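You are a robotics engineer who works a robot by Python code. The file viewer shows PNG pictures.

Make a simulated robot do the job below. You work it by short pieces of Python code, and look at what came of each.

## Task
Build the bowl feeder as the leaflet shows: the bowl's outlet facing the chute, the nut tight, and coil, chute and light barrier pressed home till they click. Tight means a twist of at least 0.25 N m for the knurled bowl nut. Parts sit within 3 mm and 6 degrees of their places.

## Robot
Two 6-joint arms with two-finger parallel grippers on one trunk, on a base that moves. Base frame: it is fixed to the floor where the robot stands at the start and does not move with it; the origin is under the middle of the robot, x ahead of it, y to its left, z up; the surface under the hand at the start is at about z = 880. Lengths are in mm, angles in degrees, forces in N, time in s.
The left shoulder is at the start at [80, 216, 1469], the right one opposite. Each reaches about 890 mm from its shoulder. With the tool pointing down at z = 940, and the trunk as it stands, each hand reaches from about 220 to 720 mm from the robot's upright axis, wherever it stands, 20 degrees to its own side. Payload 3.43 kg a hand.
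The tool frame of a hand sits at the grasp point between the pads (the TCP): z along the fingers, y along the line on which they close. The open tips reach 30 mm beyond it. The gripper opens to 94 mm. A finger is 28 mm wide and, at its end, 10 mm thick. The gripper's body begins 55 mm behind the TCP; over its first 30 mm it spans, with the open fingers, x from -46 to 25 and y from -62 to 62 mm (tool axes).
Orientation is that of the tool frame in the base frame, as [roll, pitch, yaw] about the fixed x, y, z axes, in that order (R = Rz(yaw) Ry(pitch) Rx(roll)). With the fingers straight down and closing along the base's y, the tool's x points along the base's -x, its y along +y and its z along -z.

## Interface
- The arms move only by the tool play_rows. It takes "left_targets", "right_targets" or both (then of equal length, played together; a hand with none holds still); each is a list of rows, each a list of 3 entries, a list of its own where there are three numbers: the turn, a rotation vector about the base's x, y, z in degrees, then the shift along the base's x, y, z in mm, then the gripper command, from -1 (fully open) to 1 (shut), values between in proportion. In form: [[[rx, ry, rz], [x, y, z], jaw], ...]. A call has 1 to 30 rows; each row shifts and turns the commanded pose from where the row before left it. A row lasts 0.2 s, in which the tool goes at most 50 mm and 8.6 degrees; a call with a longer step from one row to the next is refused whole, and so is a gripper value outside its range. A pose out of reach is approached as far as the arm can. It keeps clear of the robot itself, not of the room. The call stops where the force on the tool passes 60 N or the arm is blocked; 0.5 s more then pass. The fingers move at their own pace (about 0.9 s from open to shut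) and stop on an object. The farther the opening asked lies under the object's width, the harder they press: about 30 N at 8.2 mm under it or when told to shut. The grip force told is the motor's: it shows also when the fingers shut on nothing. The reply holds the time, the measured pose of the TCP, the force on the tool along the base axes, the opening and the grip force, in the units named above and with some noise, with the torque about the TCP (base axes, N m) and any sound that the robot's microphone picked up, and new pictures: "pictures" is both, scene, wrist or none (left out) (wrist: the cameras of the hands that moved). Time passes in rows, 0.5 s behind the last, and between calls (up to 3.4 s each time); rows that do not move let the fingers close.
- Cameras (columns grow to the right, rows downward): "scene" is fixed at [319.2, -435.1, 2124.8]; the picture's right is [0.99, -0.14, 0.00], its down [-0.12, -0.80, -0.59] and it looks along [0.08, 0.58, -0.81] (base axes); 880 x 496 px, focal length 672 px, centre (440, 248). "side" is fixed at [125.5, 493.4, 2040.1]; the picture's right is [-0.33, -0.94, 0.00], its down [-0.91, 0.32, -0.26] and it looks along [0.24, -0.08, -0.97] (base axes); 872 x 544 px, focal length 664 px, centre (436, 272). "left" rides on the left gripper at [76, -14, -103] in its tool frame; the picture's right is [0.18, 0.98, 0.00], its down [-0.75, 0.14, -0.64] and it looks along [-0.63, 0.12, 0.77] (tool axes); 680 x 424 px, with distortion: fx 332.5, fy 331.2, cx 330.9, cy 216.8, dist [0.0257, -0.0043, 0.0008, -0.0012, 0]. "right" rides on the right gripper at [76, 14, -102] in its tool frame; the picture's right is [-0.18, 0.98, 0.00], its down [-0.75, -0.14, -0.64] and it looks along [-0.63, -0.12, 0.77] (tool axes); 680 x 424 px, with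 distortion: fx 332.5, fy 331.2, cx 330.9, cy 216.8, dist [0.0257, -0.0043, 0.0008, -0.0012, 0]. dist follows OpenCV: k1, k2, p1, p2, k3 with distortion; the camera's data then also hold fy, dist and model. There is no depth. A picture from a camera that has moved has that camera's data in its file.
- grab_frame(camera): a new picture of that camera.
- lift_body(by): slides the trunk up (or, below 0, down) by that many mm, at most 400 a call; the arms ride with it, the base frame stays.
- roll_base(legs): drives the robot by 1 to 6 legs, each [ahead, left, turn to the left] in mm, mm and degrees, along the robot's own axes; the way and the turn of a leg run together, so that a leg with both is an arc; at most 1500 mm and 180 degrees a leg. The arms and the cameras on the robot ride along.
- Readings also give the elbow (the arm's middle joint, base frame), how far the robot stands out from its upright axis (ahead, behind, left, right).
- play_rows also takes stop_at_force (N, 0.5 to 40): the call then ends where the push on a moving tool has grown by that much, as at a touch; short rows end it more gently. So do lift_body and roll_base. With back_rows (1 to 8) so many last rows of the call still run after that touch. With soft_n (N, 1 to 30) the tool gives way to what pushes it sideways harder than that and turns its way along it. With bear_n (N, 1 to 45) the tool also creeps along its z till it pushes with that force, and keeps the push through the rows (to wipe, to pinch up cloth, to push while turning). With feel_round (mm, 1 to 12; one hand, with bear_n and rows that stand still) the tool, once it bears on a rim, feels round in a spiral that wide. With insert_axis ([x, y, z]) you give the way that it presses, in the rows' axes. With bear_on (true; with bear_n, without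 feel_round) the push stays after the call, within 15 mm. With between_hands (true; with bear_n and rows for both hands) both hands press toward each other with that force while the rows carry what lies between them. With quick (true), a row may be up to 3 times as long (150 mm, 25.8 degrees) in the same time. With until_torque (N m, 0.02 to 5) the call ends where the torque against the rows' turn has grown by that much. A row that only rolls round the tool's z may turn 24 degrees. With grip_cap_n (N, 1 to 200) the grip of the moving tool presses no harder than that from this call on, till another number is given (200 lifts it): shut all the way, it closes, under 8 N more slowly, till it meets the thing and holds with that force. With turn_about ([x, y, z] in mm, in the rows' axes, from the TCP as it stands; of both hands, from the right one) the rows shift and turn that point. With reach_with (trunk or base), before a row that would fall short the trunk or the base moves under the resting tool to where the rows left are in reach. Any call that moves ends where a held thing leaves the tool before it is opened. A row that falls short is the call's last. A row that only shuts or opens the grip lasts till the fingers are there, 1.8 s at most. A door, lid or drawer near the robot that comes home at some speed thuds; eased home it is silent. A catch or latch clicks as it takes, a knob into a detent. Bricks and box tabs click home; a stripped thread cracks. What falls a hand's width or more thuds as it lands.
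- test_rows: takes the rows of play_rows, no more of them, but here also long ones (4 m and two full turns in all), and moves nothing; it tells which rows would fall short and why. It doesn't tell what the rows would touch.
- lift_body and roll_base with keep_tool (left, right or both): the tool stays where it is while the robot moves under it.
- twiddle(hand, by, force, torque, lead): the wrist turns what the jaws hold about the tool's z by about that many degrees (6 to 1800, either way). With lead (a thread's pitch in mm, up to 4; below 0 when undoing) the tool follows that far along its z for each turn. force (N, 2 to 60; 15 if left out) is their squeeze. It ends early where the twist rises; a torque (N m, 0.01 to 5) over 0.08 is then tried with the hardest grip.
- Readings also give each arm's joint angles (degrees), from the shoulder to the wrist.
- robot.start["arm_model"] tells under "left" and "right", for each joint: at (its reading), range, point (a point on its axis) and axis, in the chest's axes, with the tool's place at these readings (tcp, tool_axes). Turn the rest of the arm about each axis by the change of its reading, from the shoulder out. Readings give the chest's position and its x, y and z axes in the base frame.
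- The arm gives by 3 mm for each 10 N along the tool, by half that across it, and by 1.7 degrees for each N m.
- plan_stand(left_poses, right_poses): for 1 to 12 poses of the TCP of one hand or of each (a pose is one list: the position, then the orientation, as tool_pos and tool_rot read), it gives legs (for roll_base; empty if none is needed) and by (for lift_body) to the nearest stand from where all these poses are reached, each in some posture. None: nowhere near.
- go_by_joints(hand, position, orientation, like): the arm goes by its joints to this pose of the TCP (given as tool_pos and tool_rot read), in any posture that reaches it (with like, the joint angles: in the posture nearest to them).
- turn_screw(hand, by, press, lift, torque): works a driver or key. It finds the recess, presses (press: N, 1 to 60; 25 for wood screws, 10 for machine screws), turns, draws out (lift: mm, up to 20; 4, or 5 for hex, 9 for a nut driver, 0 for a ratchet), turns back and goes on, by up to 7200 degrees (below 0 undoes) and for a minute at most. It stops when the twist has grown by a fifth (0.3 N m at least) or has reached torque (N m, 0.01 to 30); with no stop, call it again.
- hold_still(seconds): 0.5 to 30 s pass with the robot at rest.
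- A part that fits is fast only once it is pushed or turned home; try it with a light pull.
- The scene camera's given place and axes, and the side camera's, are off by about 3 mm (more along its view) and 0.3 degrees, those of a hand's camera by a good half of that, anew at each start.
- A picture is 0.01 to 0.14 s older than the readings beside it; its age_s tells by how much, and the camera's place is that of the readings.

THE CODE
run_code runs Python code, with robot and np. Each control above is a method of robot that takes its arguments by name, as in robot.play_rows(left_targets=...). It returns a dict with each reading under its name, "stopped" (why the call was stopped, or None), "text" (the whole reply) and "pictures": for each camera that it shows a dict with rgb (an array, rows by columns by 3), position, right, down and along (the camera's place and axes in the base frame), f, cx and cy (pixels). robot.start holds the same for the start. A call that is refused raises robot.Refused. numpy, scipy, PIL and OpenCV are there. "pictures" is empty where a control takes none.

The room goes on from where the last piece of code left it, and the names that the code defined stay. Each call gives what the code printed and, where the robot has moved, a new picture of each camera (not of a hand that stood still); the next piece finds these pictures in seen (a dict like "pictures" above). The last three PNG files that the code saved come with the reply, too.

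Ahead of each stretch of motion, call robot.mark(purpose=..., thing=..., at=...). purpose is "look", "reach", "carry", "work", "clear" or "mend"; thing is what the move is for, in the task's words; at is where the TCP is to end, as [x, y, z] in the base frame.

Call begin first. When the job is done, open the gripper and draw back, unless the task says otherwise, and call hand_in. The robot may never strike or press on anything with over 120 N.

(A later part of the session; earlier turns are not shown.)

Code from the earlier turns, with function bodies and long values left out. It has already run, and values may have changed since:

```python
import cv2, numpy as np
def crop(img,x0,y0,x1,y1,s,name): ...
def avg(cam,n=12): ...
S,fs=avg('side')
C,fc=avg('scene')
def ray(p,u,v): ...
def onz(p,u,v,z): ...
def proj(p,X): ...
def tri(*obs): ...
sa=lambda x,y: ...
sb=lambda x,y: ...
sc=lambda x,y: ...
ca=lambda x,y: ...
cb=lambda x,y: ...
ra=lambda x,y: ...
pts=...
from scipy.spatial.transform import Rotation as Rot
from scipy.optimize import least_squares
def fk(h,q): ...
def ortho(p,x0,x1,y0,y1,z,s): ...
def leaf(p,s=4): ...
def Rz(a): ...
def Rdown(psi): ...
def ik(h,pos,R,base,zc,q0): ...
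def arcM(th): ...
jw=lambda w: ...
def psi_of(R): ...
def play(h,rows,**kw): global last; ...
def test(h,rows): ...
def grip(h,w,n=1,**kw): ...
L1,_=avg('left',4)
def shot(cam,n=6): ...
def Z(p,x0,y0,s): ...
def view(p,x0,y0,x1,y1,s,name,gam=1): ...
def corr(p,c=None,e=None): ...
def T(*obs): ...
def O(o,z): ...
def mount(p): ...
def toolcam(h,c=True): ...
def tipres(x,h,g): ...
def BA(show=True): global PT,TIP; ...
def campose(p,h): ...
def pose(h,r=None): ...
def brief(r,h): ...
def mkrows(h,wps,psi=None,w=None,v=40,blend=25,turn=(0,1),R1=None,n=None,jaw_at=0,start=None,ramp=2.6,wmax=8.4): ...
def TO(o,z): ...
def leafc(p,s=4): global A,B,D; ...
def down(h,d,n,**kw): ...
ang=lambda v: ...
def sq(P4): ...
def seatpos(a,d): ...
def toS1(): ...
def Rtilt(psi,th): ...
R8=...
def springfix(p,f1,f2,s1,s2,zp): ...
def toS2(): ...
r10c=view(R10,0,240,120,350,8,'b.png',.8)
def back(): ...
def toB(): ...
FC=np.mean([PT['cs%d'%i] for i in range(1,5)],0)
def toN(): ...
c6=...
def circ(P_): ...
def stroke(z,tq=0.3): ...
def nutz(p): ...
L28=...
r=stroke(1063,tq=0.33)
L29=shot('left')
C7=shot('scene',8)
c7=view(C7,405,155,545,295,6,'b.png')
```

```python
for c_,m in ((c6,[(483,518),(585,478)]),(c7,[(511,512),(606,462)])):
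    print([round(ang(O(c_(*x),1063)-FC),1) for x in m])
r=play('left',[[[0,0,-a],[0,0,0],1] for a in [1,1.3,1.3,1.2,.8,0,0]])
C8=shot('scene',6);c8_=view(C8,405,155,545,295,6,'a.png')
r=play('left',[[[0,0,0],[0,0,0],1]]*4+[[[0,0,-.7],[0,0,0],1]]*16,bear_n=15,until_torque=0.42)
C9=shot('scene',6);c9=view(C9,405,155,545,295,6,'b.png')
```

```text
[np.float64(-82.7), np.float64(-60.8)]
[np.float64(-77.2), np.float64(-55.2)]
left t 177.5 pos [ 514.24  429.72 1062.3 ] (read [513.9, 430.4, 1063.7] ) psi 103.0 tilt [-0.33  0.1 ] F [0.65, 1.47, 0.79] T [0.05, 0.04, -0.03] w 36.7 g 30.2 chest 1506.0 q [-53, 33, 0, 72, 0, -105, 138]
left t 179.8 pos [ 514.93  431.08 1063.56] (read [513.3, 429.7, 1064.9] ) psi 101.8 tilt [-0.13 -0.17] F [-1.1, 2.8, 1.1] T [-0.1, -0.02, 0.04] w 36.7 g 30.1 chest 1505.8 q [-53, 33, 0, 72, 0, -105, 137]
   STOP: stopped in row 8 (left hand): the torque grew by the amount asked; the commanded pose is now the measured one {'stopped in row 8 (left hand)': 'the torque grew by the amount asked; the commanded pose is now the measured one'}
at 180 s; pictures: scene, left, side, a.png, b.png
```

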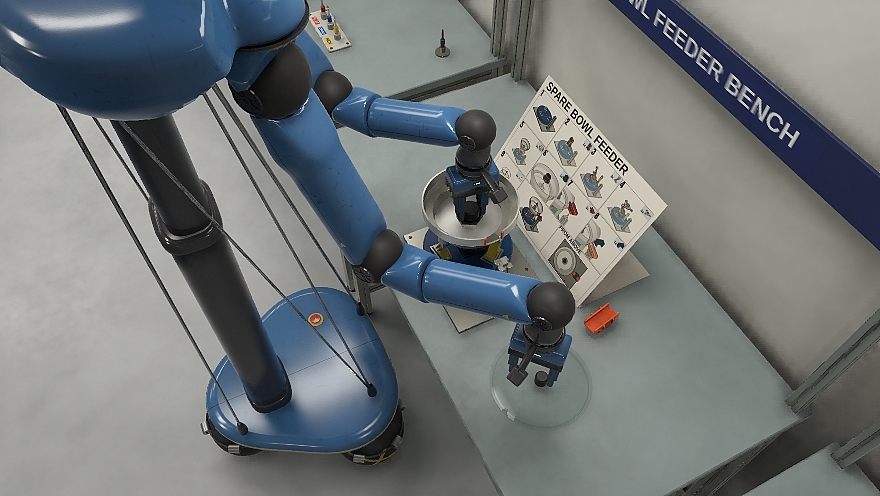

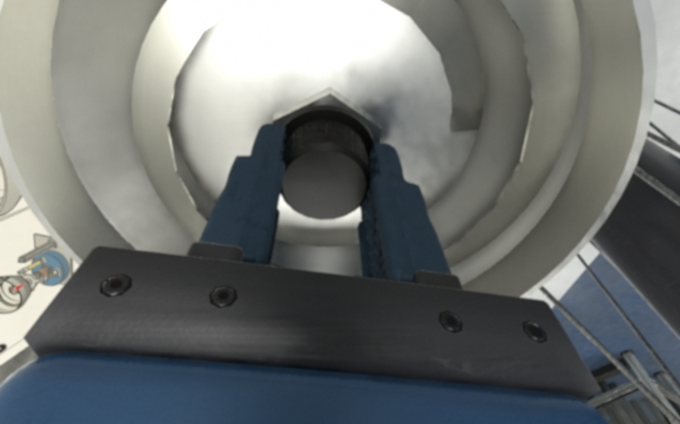

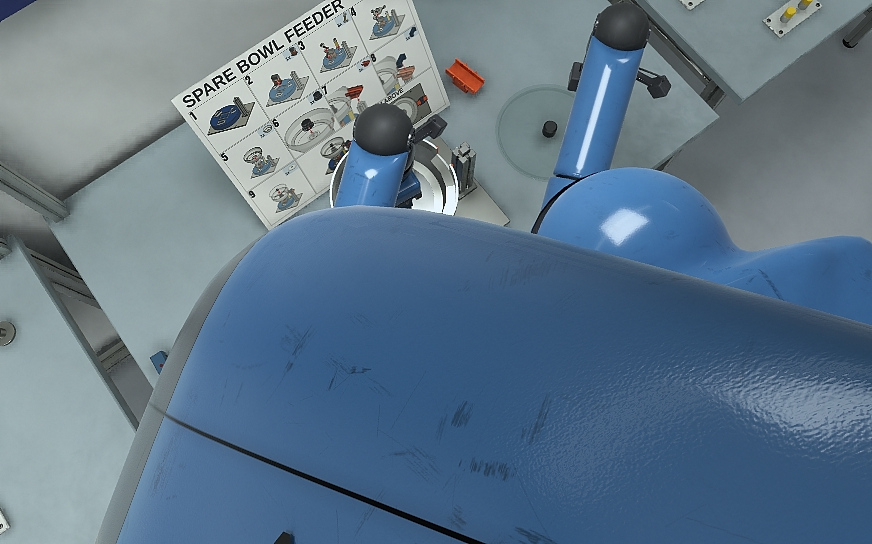

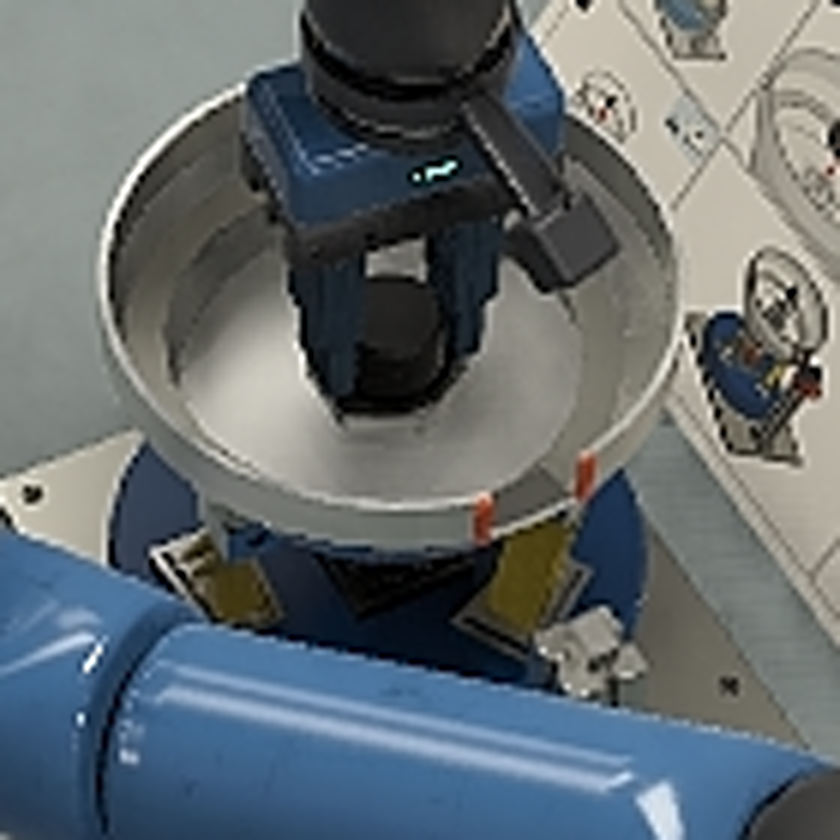

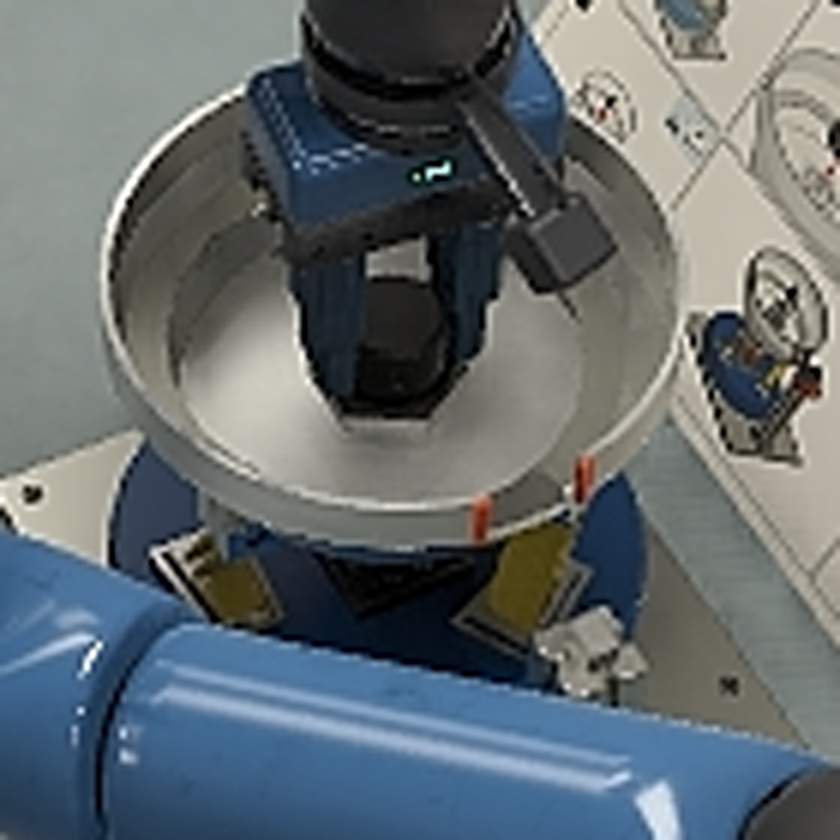

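```python
bq=np.array([O(sb(*x),905) for x in [(200,940),(255,903),(325,1015),(272,1056)]]);BP=PT['bar'];ab_=ang(bq[0]-bq[3]+bq[1]-bq[2]);print(bq.mean(0),BP,ab_,np.linalg.norm(bq[0]-bq[3]),np.linalg.norm(bq[0]-bq[1]))
p0=pose('left')[0]
def toBar(): return mkrows('left',[[p0[0]+2,p0[1]+2,1116],[582,552,1116],[BP[0],BP[1],985],[BP[0],BP[1],945]],psi=ab_-90,w=70,v=42,blend=25,turn=(.1,.92),jaw_at=.1)
tr=robot.test_rows(left_targets=toBar());print(len(toBar()),tr['text'])
if 'every row' in tr['text']:
    robot.mark(purpose='clear',thing='bowl nut',at=[p0[0],p0[1],1116])
    r=grip('left',54)
    robot.mark(purpose='reach',thing='light barrier',at=[BP[0],BP[1],916])
    r=play('left',toBar())
    L30=shot('left');l30=view(L30,230,50,430,210,6,'a.png',.7)
    C10=shot('scene',8);c10=view(C10,405,155,545,295,6,'b.png')
    r8b=view(R8,0,325,75,400,8,'c.png',.7)
```

```text
[409.11 891.52 905.  ] [410.2  893.5  905.48] 16.971261550113645 48.71506667147734 21.587551458747757
28 every row is in reach
left t 180.5 pos [ 515.14  428.46 1062.5 ] (read [516.2, 428.5, 1062.9] ) psi 101.8 tilt [-0.2  -0.16] F [-0.85, 0.81, 0.43] T [0.0, 0.01, 0.02] w 53.6 g 0.0 chest 1506.2 q [-52, 33, 0, 71, 0, -105, 137]
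left t 186.4 pos [408.43 893.61 944.68] (read [408.8, 894.0, 944.5] ) psi -72.9 tilt [ 0.12 -0.33] F [-1.0, 0.6, -0.1] T [0.0, -0.02, -0.02] w 69.6 g 0.1 chest 1506.2 q [6, 3, 0, 95, 0, -98, -97]
at 186 s; pictures: scene, left, side, a.png, b.png, c.png
```

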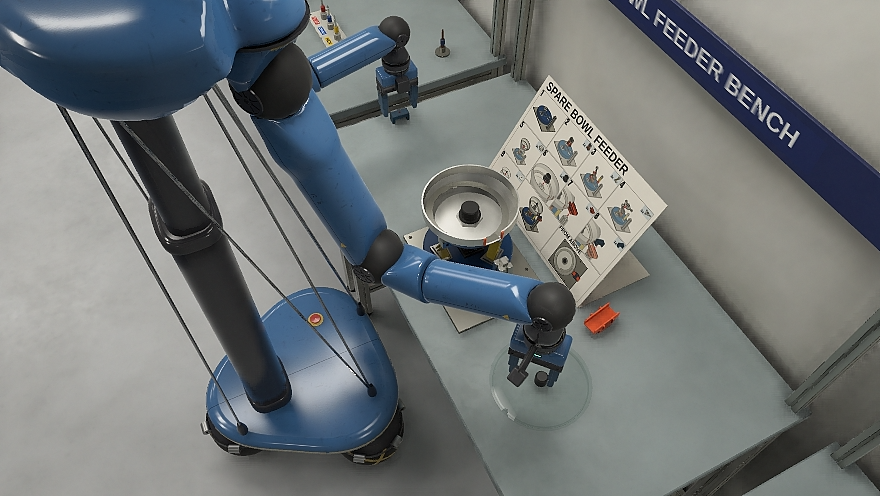

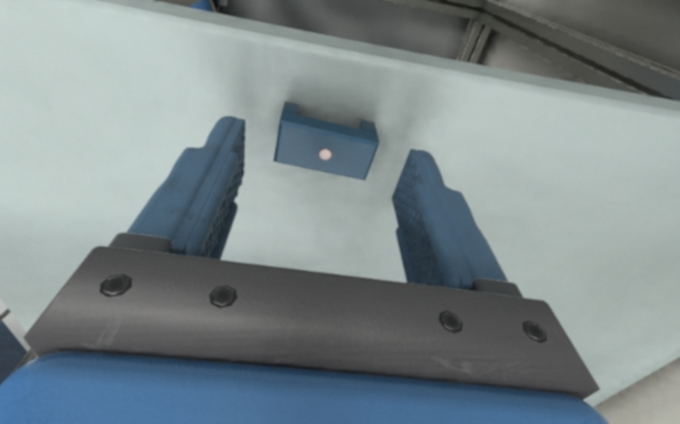

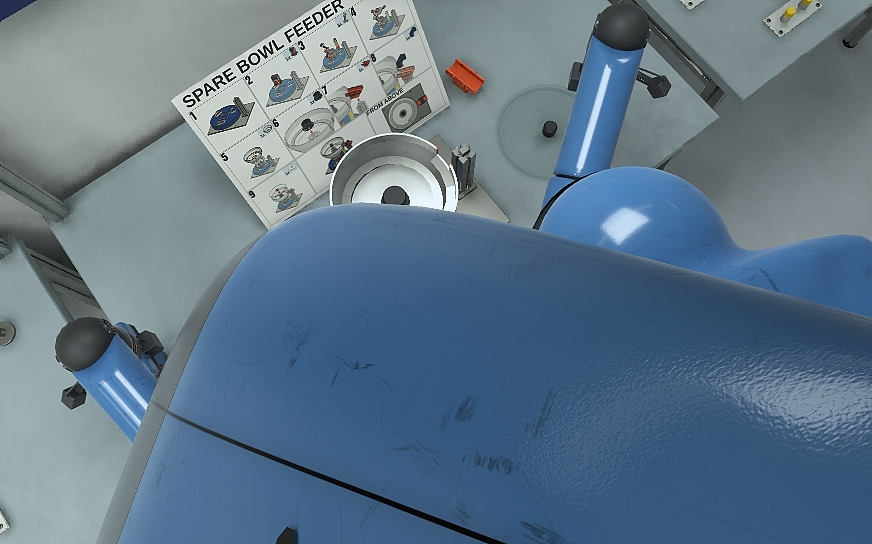

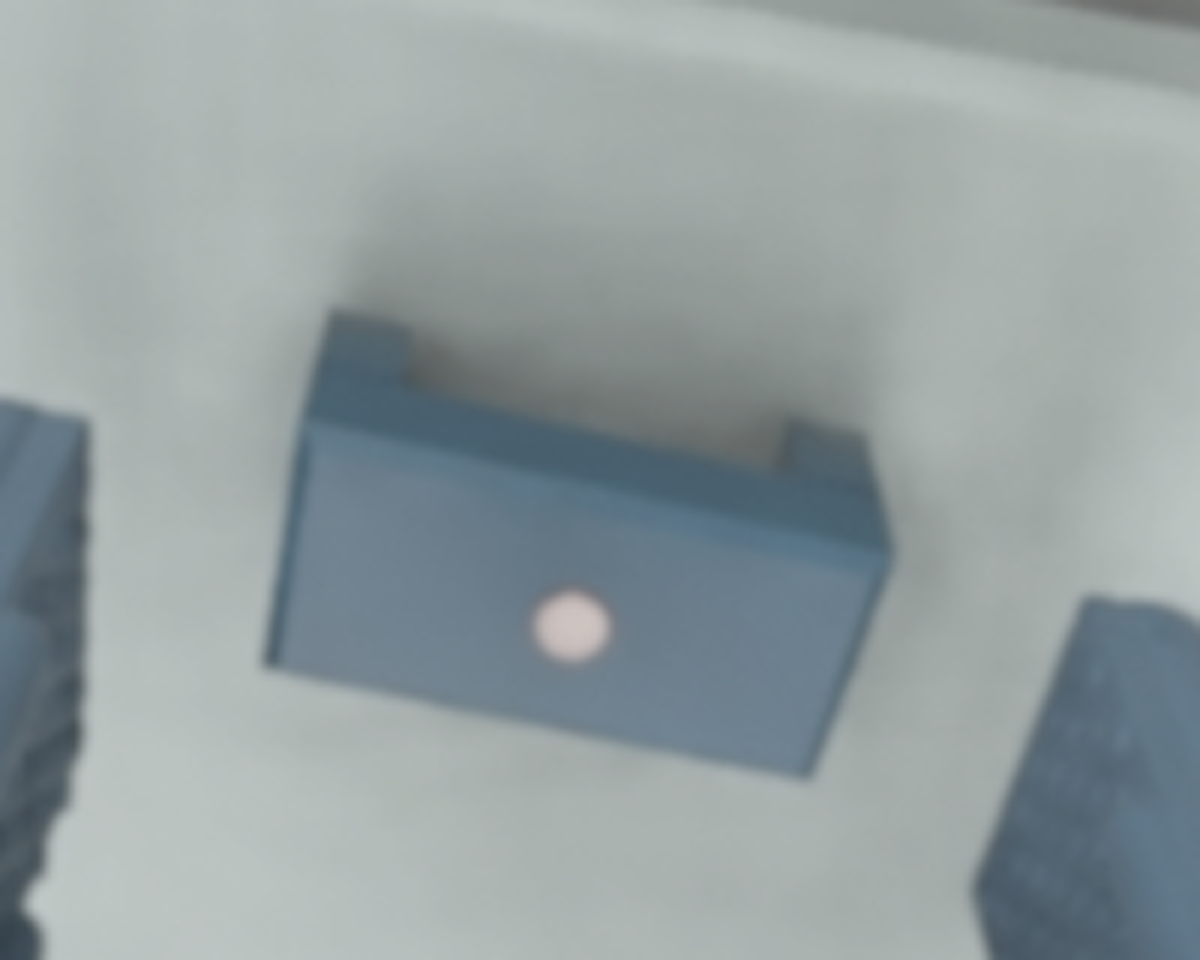

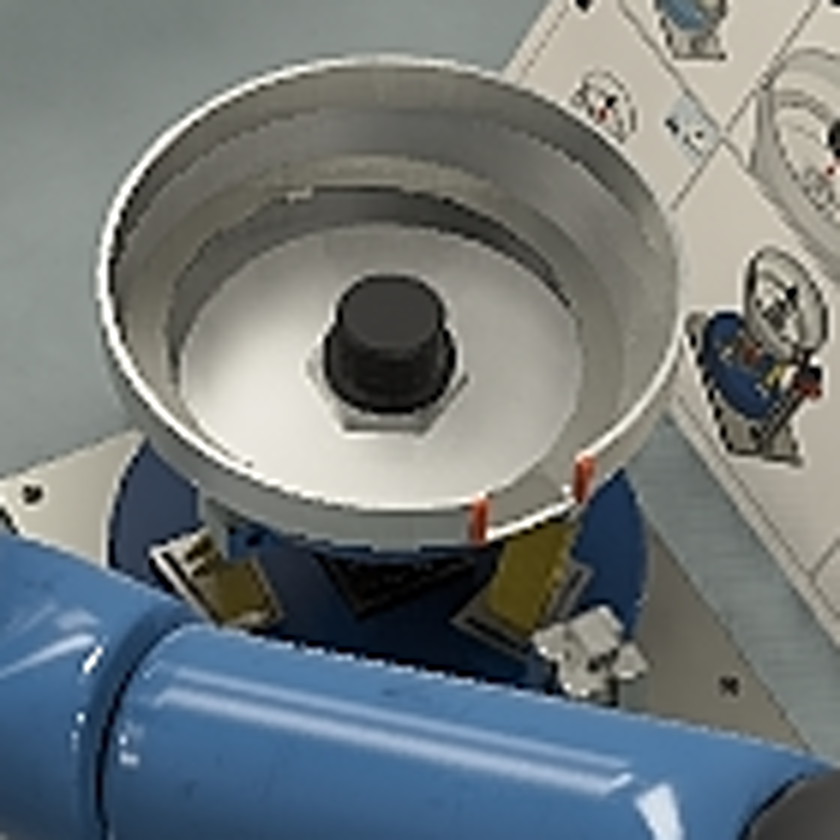

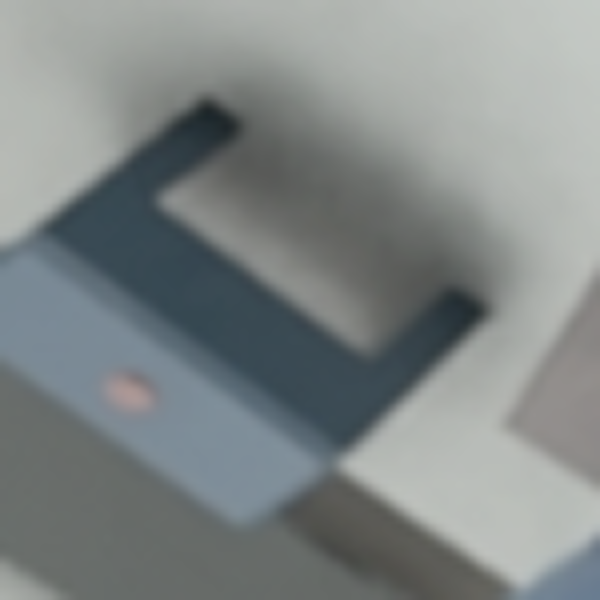

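```python
print(T(l30(572,626),r8b(130,392),sb(256,977),cb(487,190),(L1,74.5,196.5)))
bq=np.array([O(l30(*x),903) for x in [(303,415),(893,548),(812,780),(262,668)]]);ab_=ang(bq[1]-bq[0]+bq[2]-bq[3]);bc=bq.mean(0);print(bc,ab_,np.linalg.norm(bq[1]-bq[0]),np.linalg.norm(bq[1]-bq[2]))
print([Rz(ab_).T@(O(l30(*x),878.7)-bc) for x in [(332,310),(412,327),(792,416),(865,433)]])
assert np.linalg.norm(bc[:2]-BP[:2])<3
r=play('left',mkrows('left',[[bc[0],bc[1],932],[bc[0],bc[1],918]],psi=ab_-90,v=8,blend=4,ramp=1.6))
r=grip('left',0)
L31=shot('left');zb=L31['tool'][0][2]
p0=L31['tool'][0]
robot.mark(purpose='carry',thing='light barrier',at=[395,885,1005])
r=play('left',mkrows('left',[[p0[0],p0[1],950],[395,885,1005]],psi=-72,v=22,ramp=3))
L32=shot('left');l32=view(L32,230,70,430,230,5,'b.png',.7)
CH=np.array([T(*pts[k])[0] for k in('ch1','ch2','ch3','ch4')]);chc=CH.mean(0);ach=ang(CH[0]-CH[2]+CH[1]-CH[3]);print(chc,ach)
rows=mkrows('right',[[chc[0]-8,chc[1]-8,985],[chc[0],chc[1],958]],psi=ach,w=62,v=32,blend=30,turn=(0,.8))
tr=robot.test_rows(right_targets=rows);print(tr['text'])
print(robot.test_rows(right_targets=mkrows('right',[[chc[0]-8,chc[1]-8,985],[chc[0],chc[1],921]],psi=ach))['text'])
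print('bench',Rz(18).T@(chc-FC),Rz(18).T@(T((S,450,105.5),(C,578,307),r10c(708,580))[0]-FC))
```

```text
(array([410.  , 893.  , 905.54]), [1.22, 0.72, 0.44, 0.41, 0.54])
[409.24 892.08 903.  ] 14.339423275572594 46.31320355533533 22.32166679668802
[array([-23.25,   9.66, -24.3 ]), array([-16.47,   9.82, -24.3 ]), array([ 17.15,   9.82, -24.3 ]), array([ 23.86,   9.82, -24.3 ])]
left t 187.8 pos [408.57 891.96 918.03] (read [408.7, 892.8, 918.4] ) psi -75.5 tilt [0.   0.22] F [0.0, -0.4, -0.3] T [0.01, 0.04, -0.02] w 69.6 g 0.0 chest 1506.2 q [6, 3, 0, 90, 0, -92, -99]
left t 189.0 pos [408.34 892.18 917.72] (read [408.4, 892.9, 918.0] ) psi -75.5 tilt [-0.01  0.23] F [-0.11, 0.02, -0.02] T [0.02, 0.0, 0.0] w 46.0 g 29.9 chest 1506.2 q [6, 3, 0, 90, 0, -92, -99]
left t 190.7 pos [ 396.02  884.51 1004.37] (read [396.8, 885.2, 1006.4] ) psi -72.4 tilt [-0.06 -0.01] F [0.8, 0.3, -0.1] T [0.0, -0.01, 0.01] w 46.0 g 29.4 chest 1504.5 q [6, 2, 0, 107, 0, -108, -96]
[760.72 216.84 908.64] 29.67547741841755
every row is in reach
right hand would fall short: row 10 (row 10: the arm is stretched; short by 7.0 mm and 1.0 degrees; the last pose is in reach with the trunk moved by -150.0 mm; with reach_with the robot looks for a place from which the rows are in reach)
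bench [ 168.22 -280.91  -17.66] [ 147.38 -227.7   -43.21]
at 191 s; pictures: scene, left, side, b.png
```

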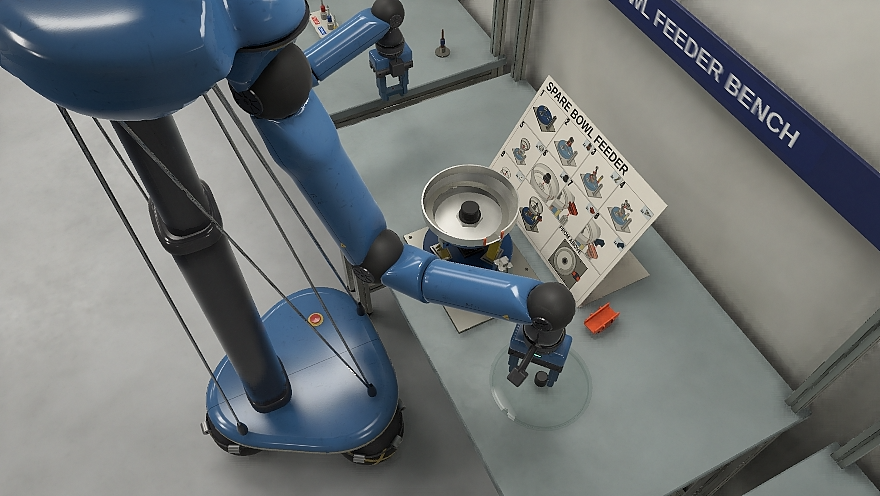

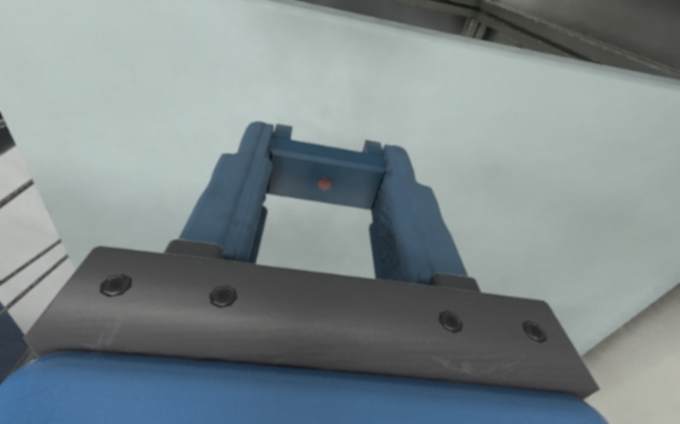

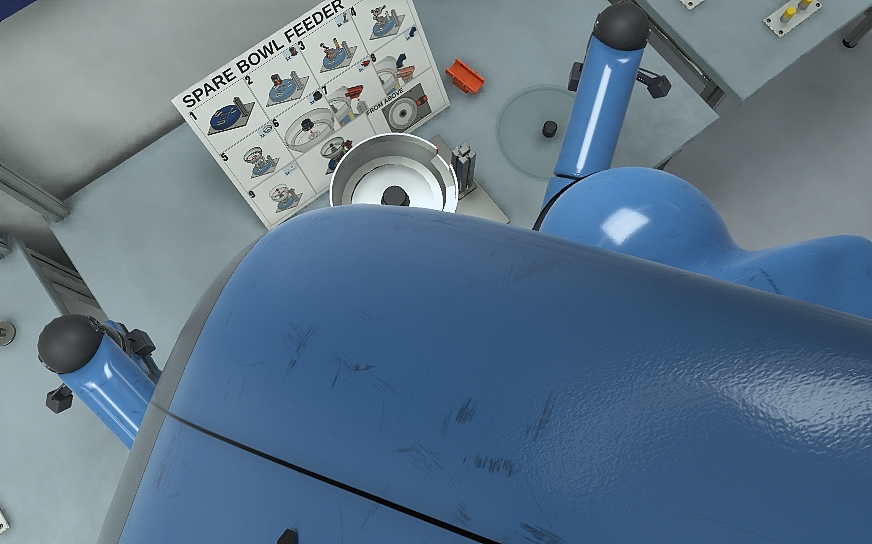

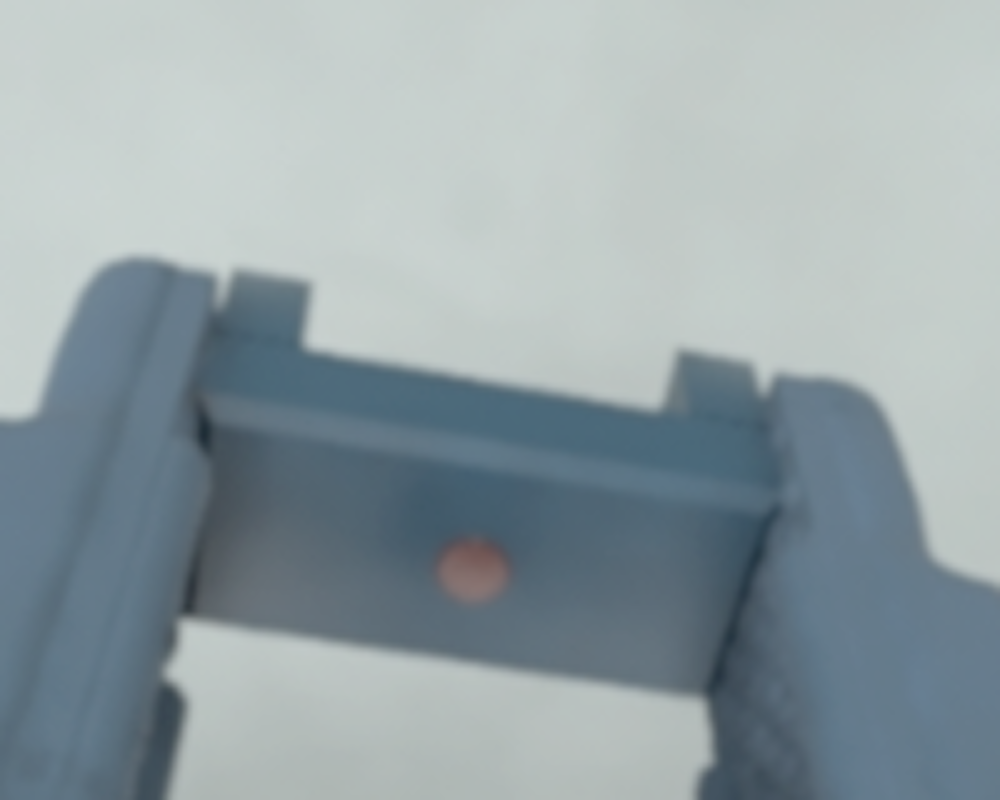

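```python
RC=Rtilt(ach,-10);print(RC[:,2]);gp=np.array([chc[0],chc[1],901.]);tcp=gp-RC[:,2]*21
print(robot.test_rows(right_targets=mkrows('right',[tcp+[-14,-14,70],tcp],R1=RC))['text'])
robot.mark(purpose='reach',thing='chute',at=tcp.tolist())
rows=mkrows('right',[tcp+[-14,-14,70],tcp+[-2,-2,32]],R1=RC,w=54,v=30,blend=30,turn=(0,.75))
r=play('right',rows)
R15=shot('right');r15=view(R15,230,50,470,250,5.5,'a.png',1)
```

```text
[ 0.15  0.09 -0.98]
every row is in reach
right t 193.5 pos [752.72 212.56 954.11] (read [754.6, 211.9, 952.7] ) psi 29.7 tilt [8.56 5.22] F [0.6, -0.5, 0.4] T [-0.03, -0.02, 0.01] w 54.3 g 0.0 chest 1504.5 q [32, 34, 0, 50, 7, -77, -46]
at 194 s; pictures: scene, right, side, a.png
```

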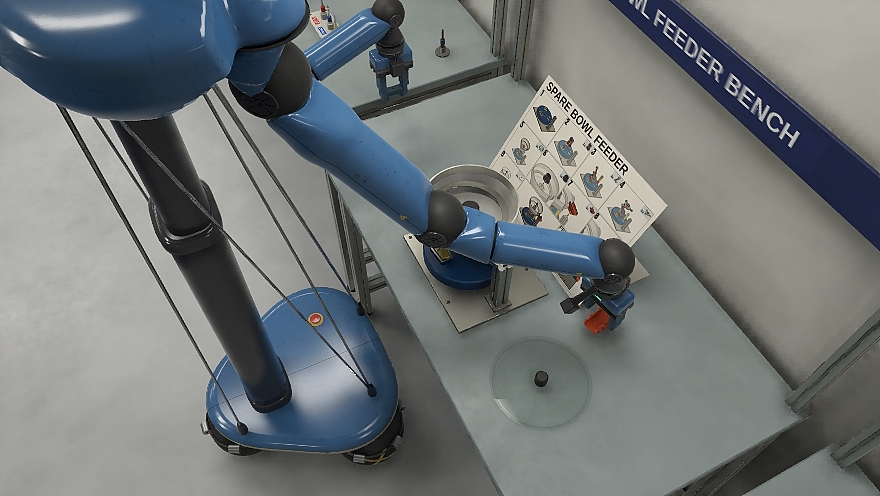

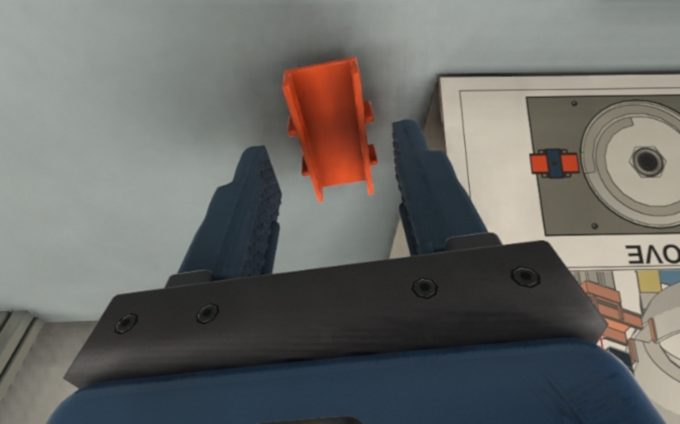

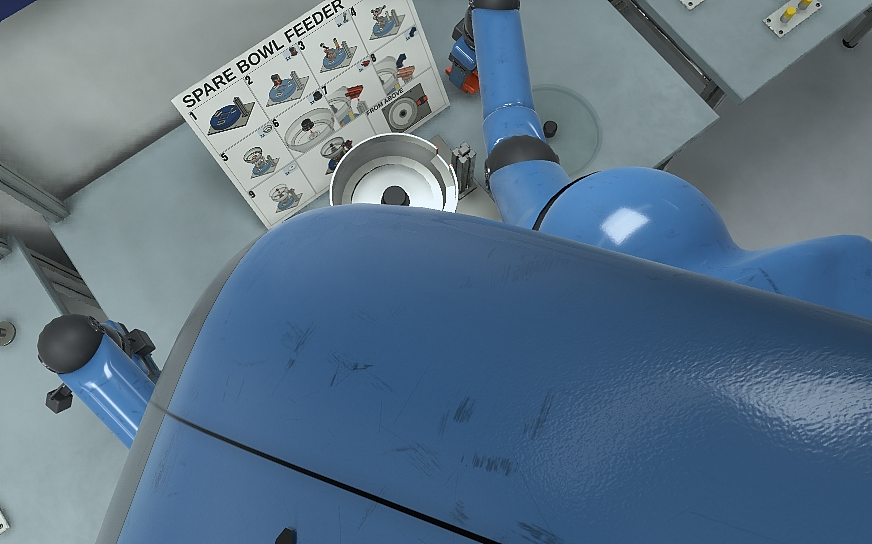

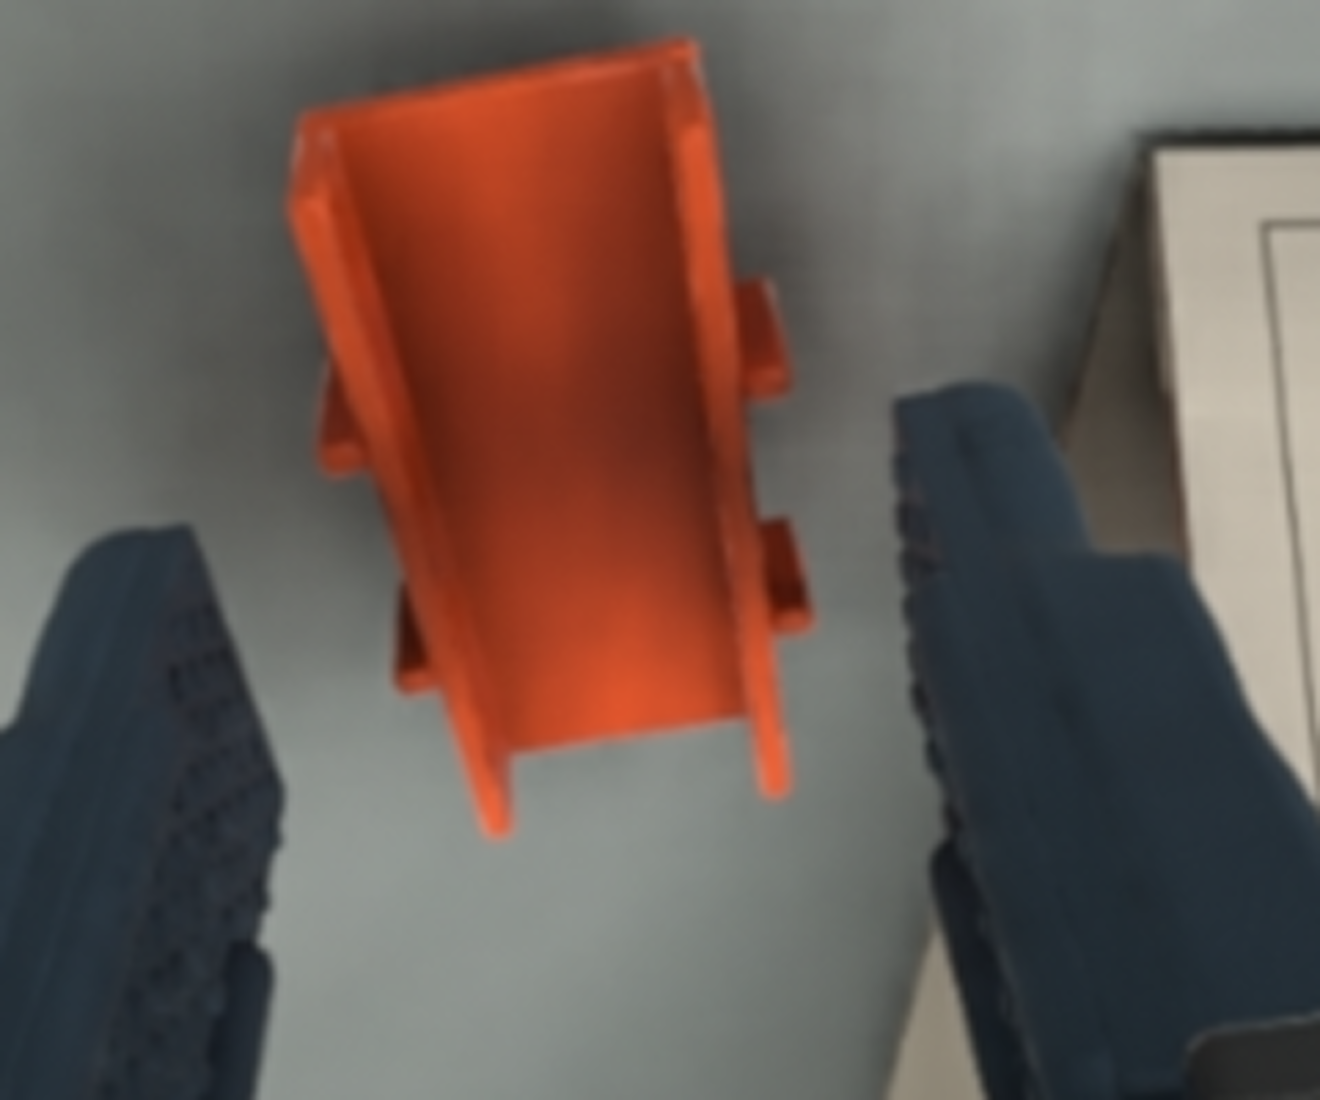

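```python
print(T(r15(712,125),r10c(388,540),sc(262,308),ca(1165,793)),T(r15(288,205),sc(328,241),ca(1225,850)),T(r15(793,797),sc(94,180),ca(1312,677)),T(r15(482,840),sc(160,110),ca(1378,737)))
print('rib',T(r15(793,378),r10c(275,625)),T(r15(815,620),r10c(125,692)))
zc=908.3
q=np.array([O(r15(*x),zc) for x in [(288,205),(712,125),(793,797),(482,840)]]);chc=q.mean(0);ach=ang(q[3]-q[0]+q[2]-q[1]);print(chc,ach)
loc=lambda X: Rz(ach).T@(X-chc)
print([loc(x) for x in q]);print([loc(O(r15(*x),zc)) for x in [(320,450),(328,477),(790,365),(794,393),(395,672),(402,695),(812,608),(816,630)]])
print('socket',[loc(O(r10c(*x),878.7)) for x in [(186,198),(452,352)]])
print('floor bottom z?',[(z,loc(O(r15(298,112),z))[:2]) for z in (892,894,896)])
r15l=view(R15,520,130,680,400,5,'a.png',1)
```

```text
(array([721.98, 213.32, 909.05]), [1.67, 0.91, 0.34, 2.69]) (array([736.48, 185.96, 910.43]), [1.11, 0.43, 1.51]) (array([783.43, 248.82, 910.91]), [1.63, 1.5, 1.45]) (array([799.17, 220.78, 911.54]), [0.74, 0.88, 0.65])
rib (array([740.2 , 229.13, 910.29]), [0.77, 0.77]) (array([763.55, 242.5 , 910.08]), [0.62, 0.62])
[762.97 219.12 908.3 ] 29.39363754520957
[array([-37.03, -16.42,   0.  ]), array([-36.99,  16.42,   0.  ]), array([37.27, 16.77,  0.  ]), array([ 36.75, -16.77,   0.  ])]
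[array([-14.95, -20.15,   0.  ]), array([-12.1 , -20.23,   0.  ]), array([-15.24,  20.58,   0.  ]), array([-12.45,  20.7 ,   0.  ]), array([ 11.29, -20.05,   0.  ]), array([ 14.38, -20.11,   0.  ]), array([11.63, 20.57,  0.  ]), array([14.47, 20.75,  0.  ])]
socket [array([-19.49, -16.31, -29.6 ]), array([-19.8 ,  14.13, -29.6 ])]
floor bottom z? [(892, array([-36.38, -16.67])), (894, array([-37.3 , -16.29])), (896, array([-38.22, -15.92]))]
at 194 s; pictures: a.png
```

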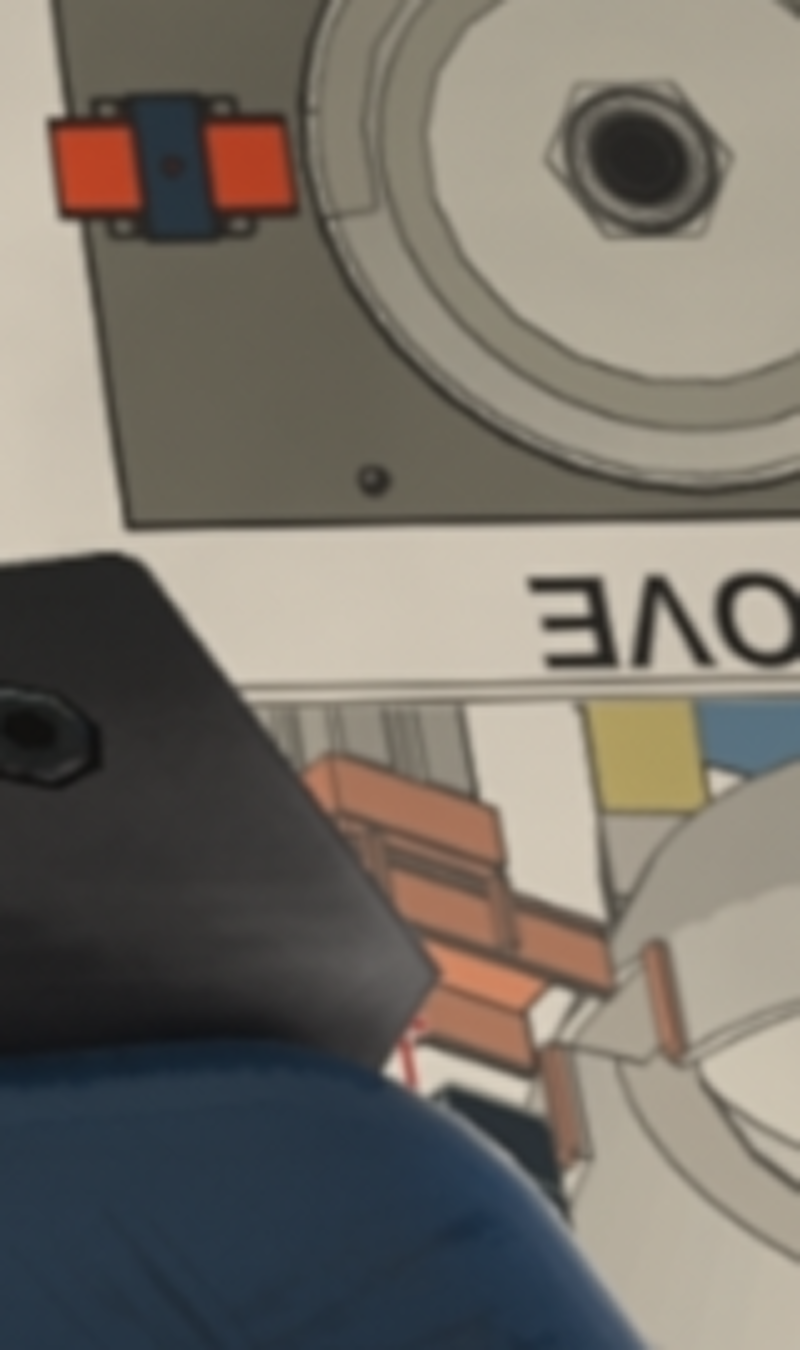

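```python
zc=910.3
q=np.array([O(r15(*x),zc) for x in [(288,205),(712,125),(793,797),(482,840)]]);chc=q.mean(0);ach=ang(q[3]-q[0]+q[2]-q[1]);print(chc,ach)
RC=Rtilt(ach,-10);gp=np.array([chc[0],chc[1],902.5]);tcp=gp-RC[:,2]*20
r=play('right',mkrows('right',[tcp+[0,0,18],tcp],R1=RC,v=7,blend=6,ramp=1.8),stop_at_force=5)
R16=shot('right');r16=view(R16,230,50,470,250,5.5,'a.png',1)
t,R=R16['tool'];print(R.T@(gp-t))
```

```text
[761.51 218.5  910.3 ] 29.39363754520957
right t 195.5 pos [761.08 215.39 922.03] (read [760.6, 216.6, 922.0] ) psi 29.3 tilt [8.52 4.57] F [0.8, -0.4, 0.7] T [0.01, 0.0, -0.02] w 54.3 g 0.0 chest 1504.5 q [32, 38, 0, 36, 7, -68, -46]
[ 1.43  2.57 19.56]
at 196 s; pictures: scene, right, side, a.png
```

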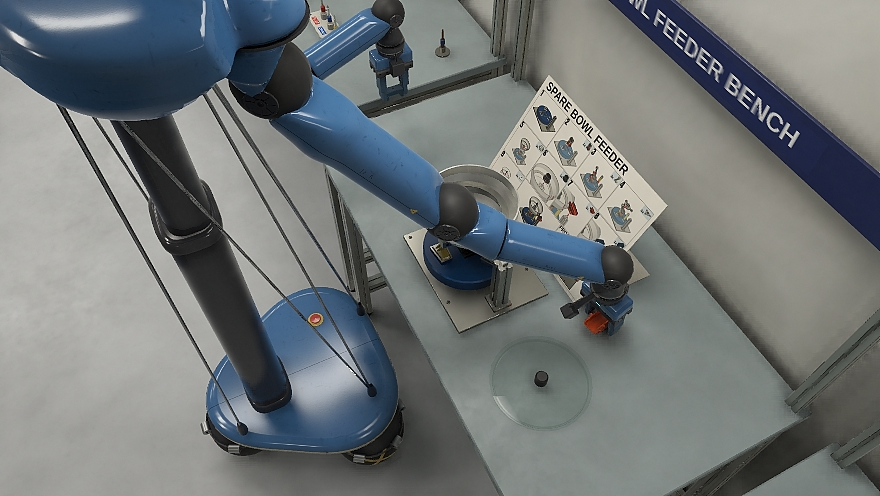

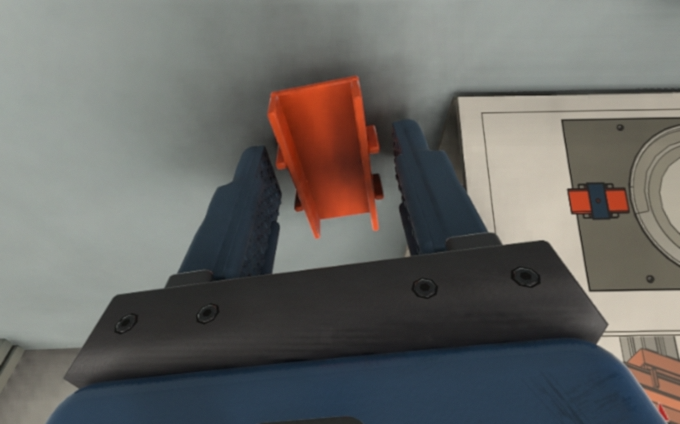

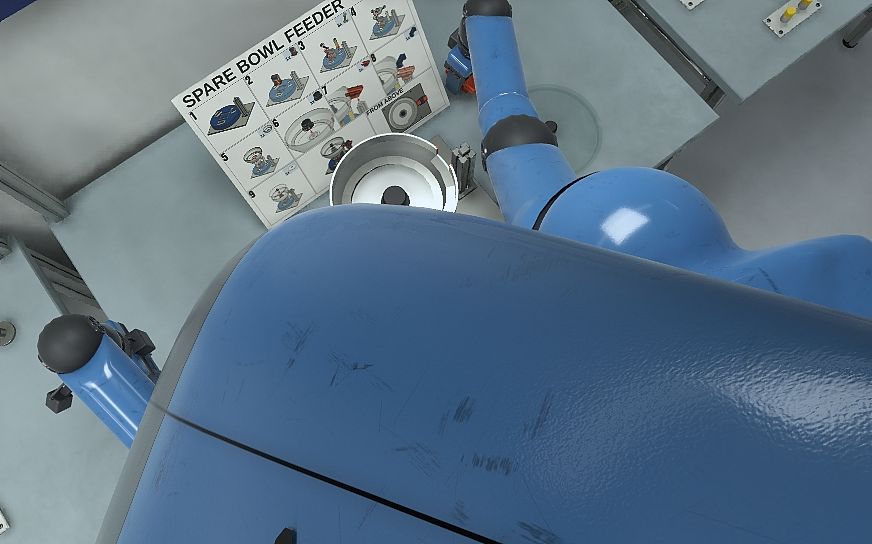

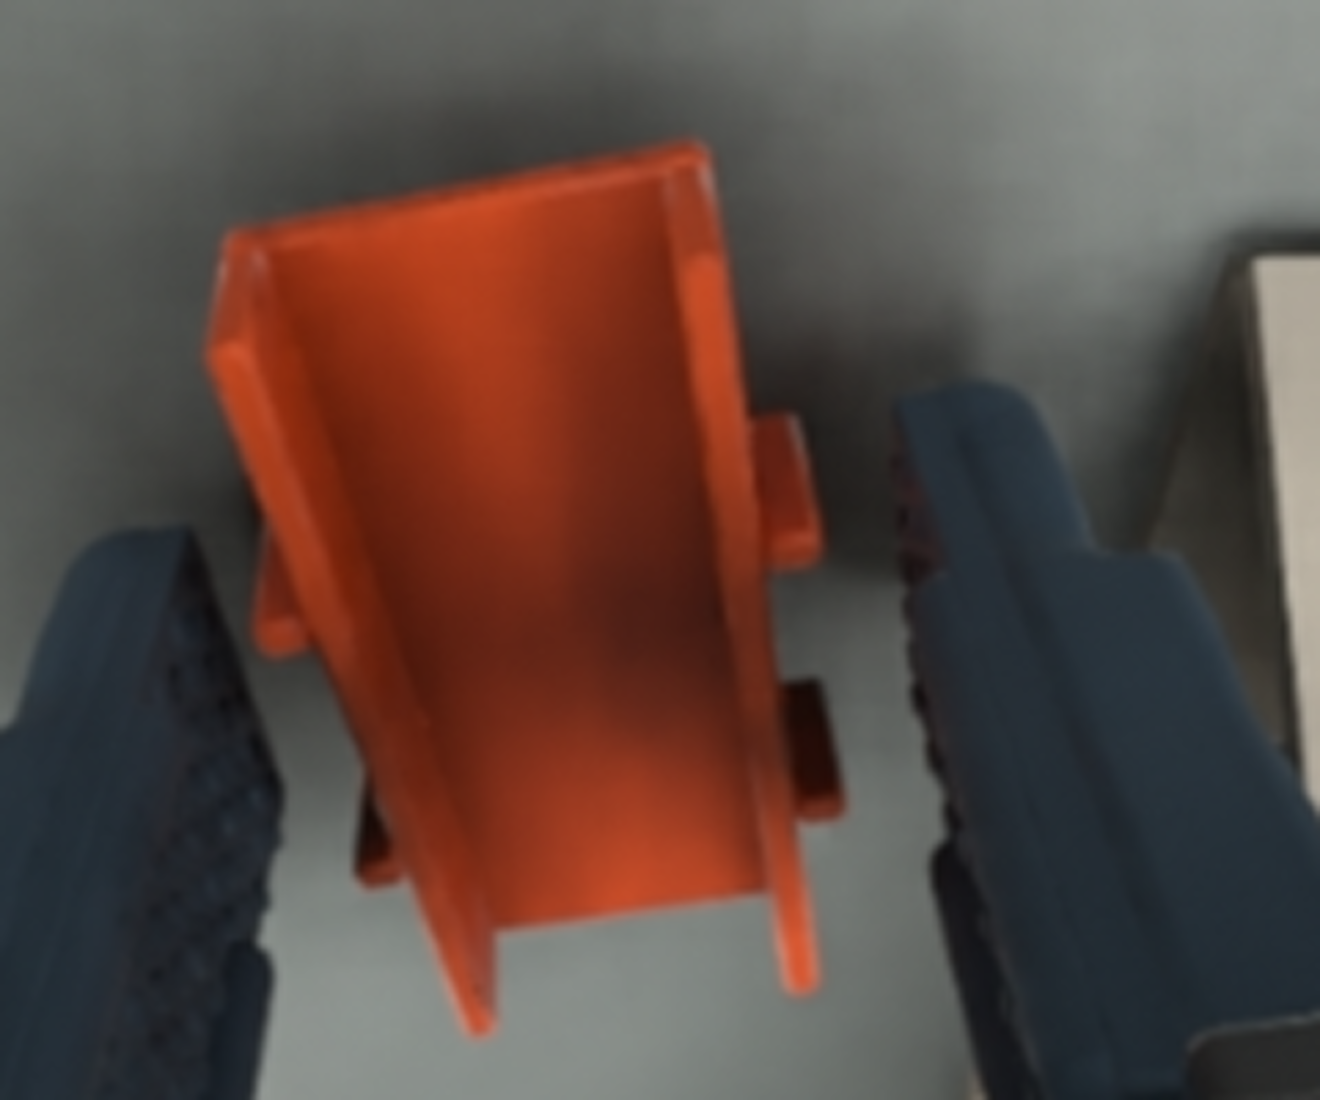

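```python
Q=np.array([loc(x) for x in q]);print(Q)
def fitpos(obs,model,Rm,x0):
    cam=toolcam(obs[0][0]['cam']);uv=np.array([o[1:] for o in obs])
    s=least_squares(lambda x:(proj(cam,x[:3]+(Rot.from_rotvec(np.radians(x[3:])).as_matrix()@Rm@model.T).T)-uv).ravel().tolist()+(x[3:]/2).tolist(),np.r_[x0,0,0,0.]);return s.x,np.abs(s.fun).max()
Rm=R.T@Rz(ach)
x,e=fitpos([r16(*p_) for p_ in [(205,350),(725,250),(822,995),(467,1040)]],Q,Rm,[0,0,12]);print(x,e,'grip point',x[:3]+Rm@[0,0,-7.8])
```

```text
[[-36.47 -16.17   0.  ]
 [-36.44  16.17   0.  ]
 [ 36.71  16.52   0.  ]
 [ 36.21 -16.52   0.  ]]
[-0.53 -0.05 12.59  0.16 -0.48 -0.17] 0.5232112052755156 grip point [ 0.78 -0.02 20.28]
at 196 s; pictures: none, as the robot has not moved
```

```python
r=grip('right',0)
R17=shot('right');r17=view(R17,230,50,470,250,5.5,'a.png',1)
```

```text
right t 196.7 pos [758.42 216.45 922.83] (read [758.4, 216.4, 922.5] ) psi 29.5 tilt [8.98 4.55] F [-0.02, -0.09, 0.06] T [0.0, 0.03, 0.01] w 39.2 g 29.8 chest 1504.5 q [32, 37, 0, 38, 7, -68, -46]
at 197 s; pictures: scene, right, side, a.png
```

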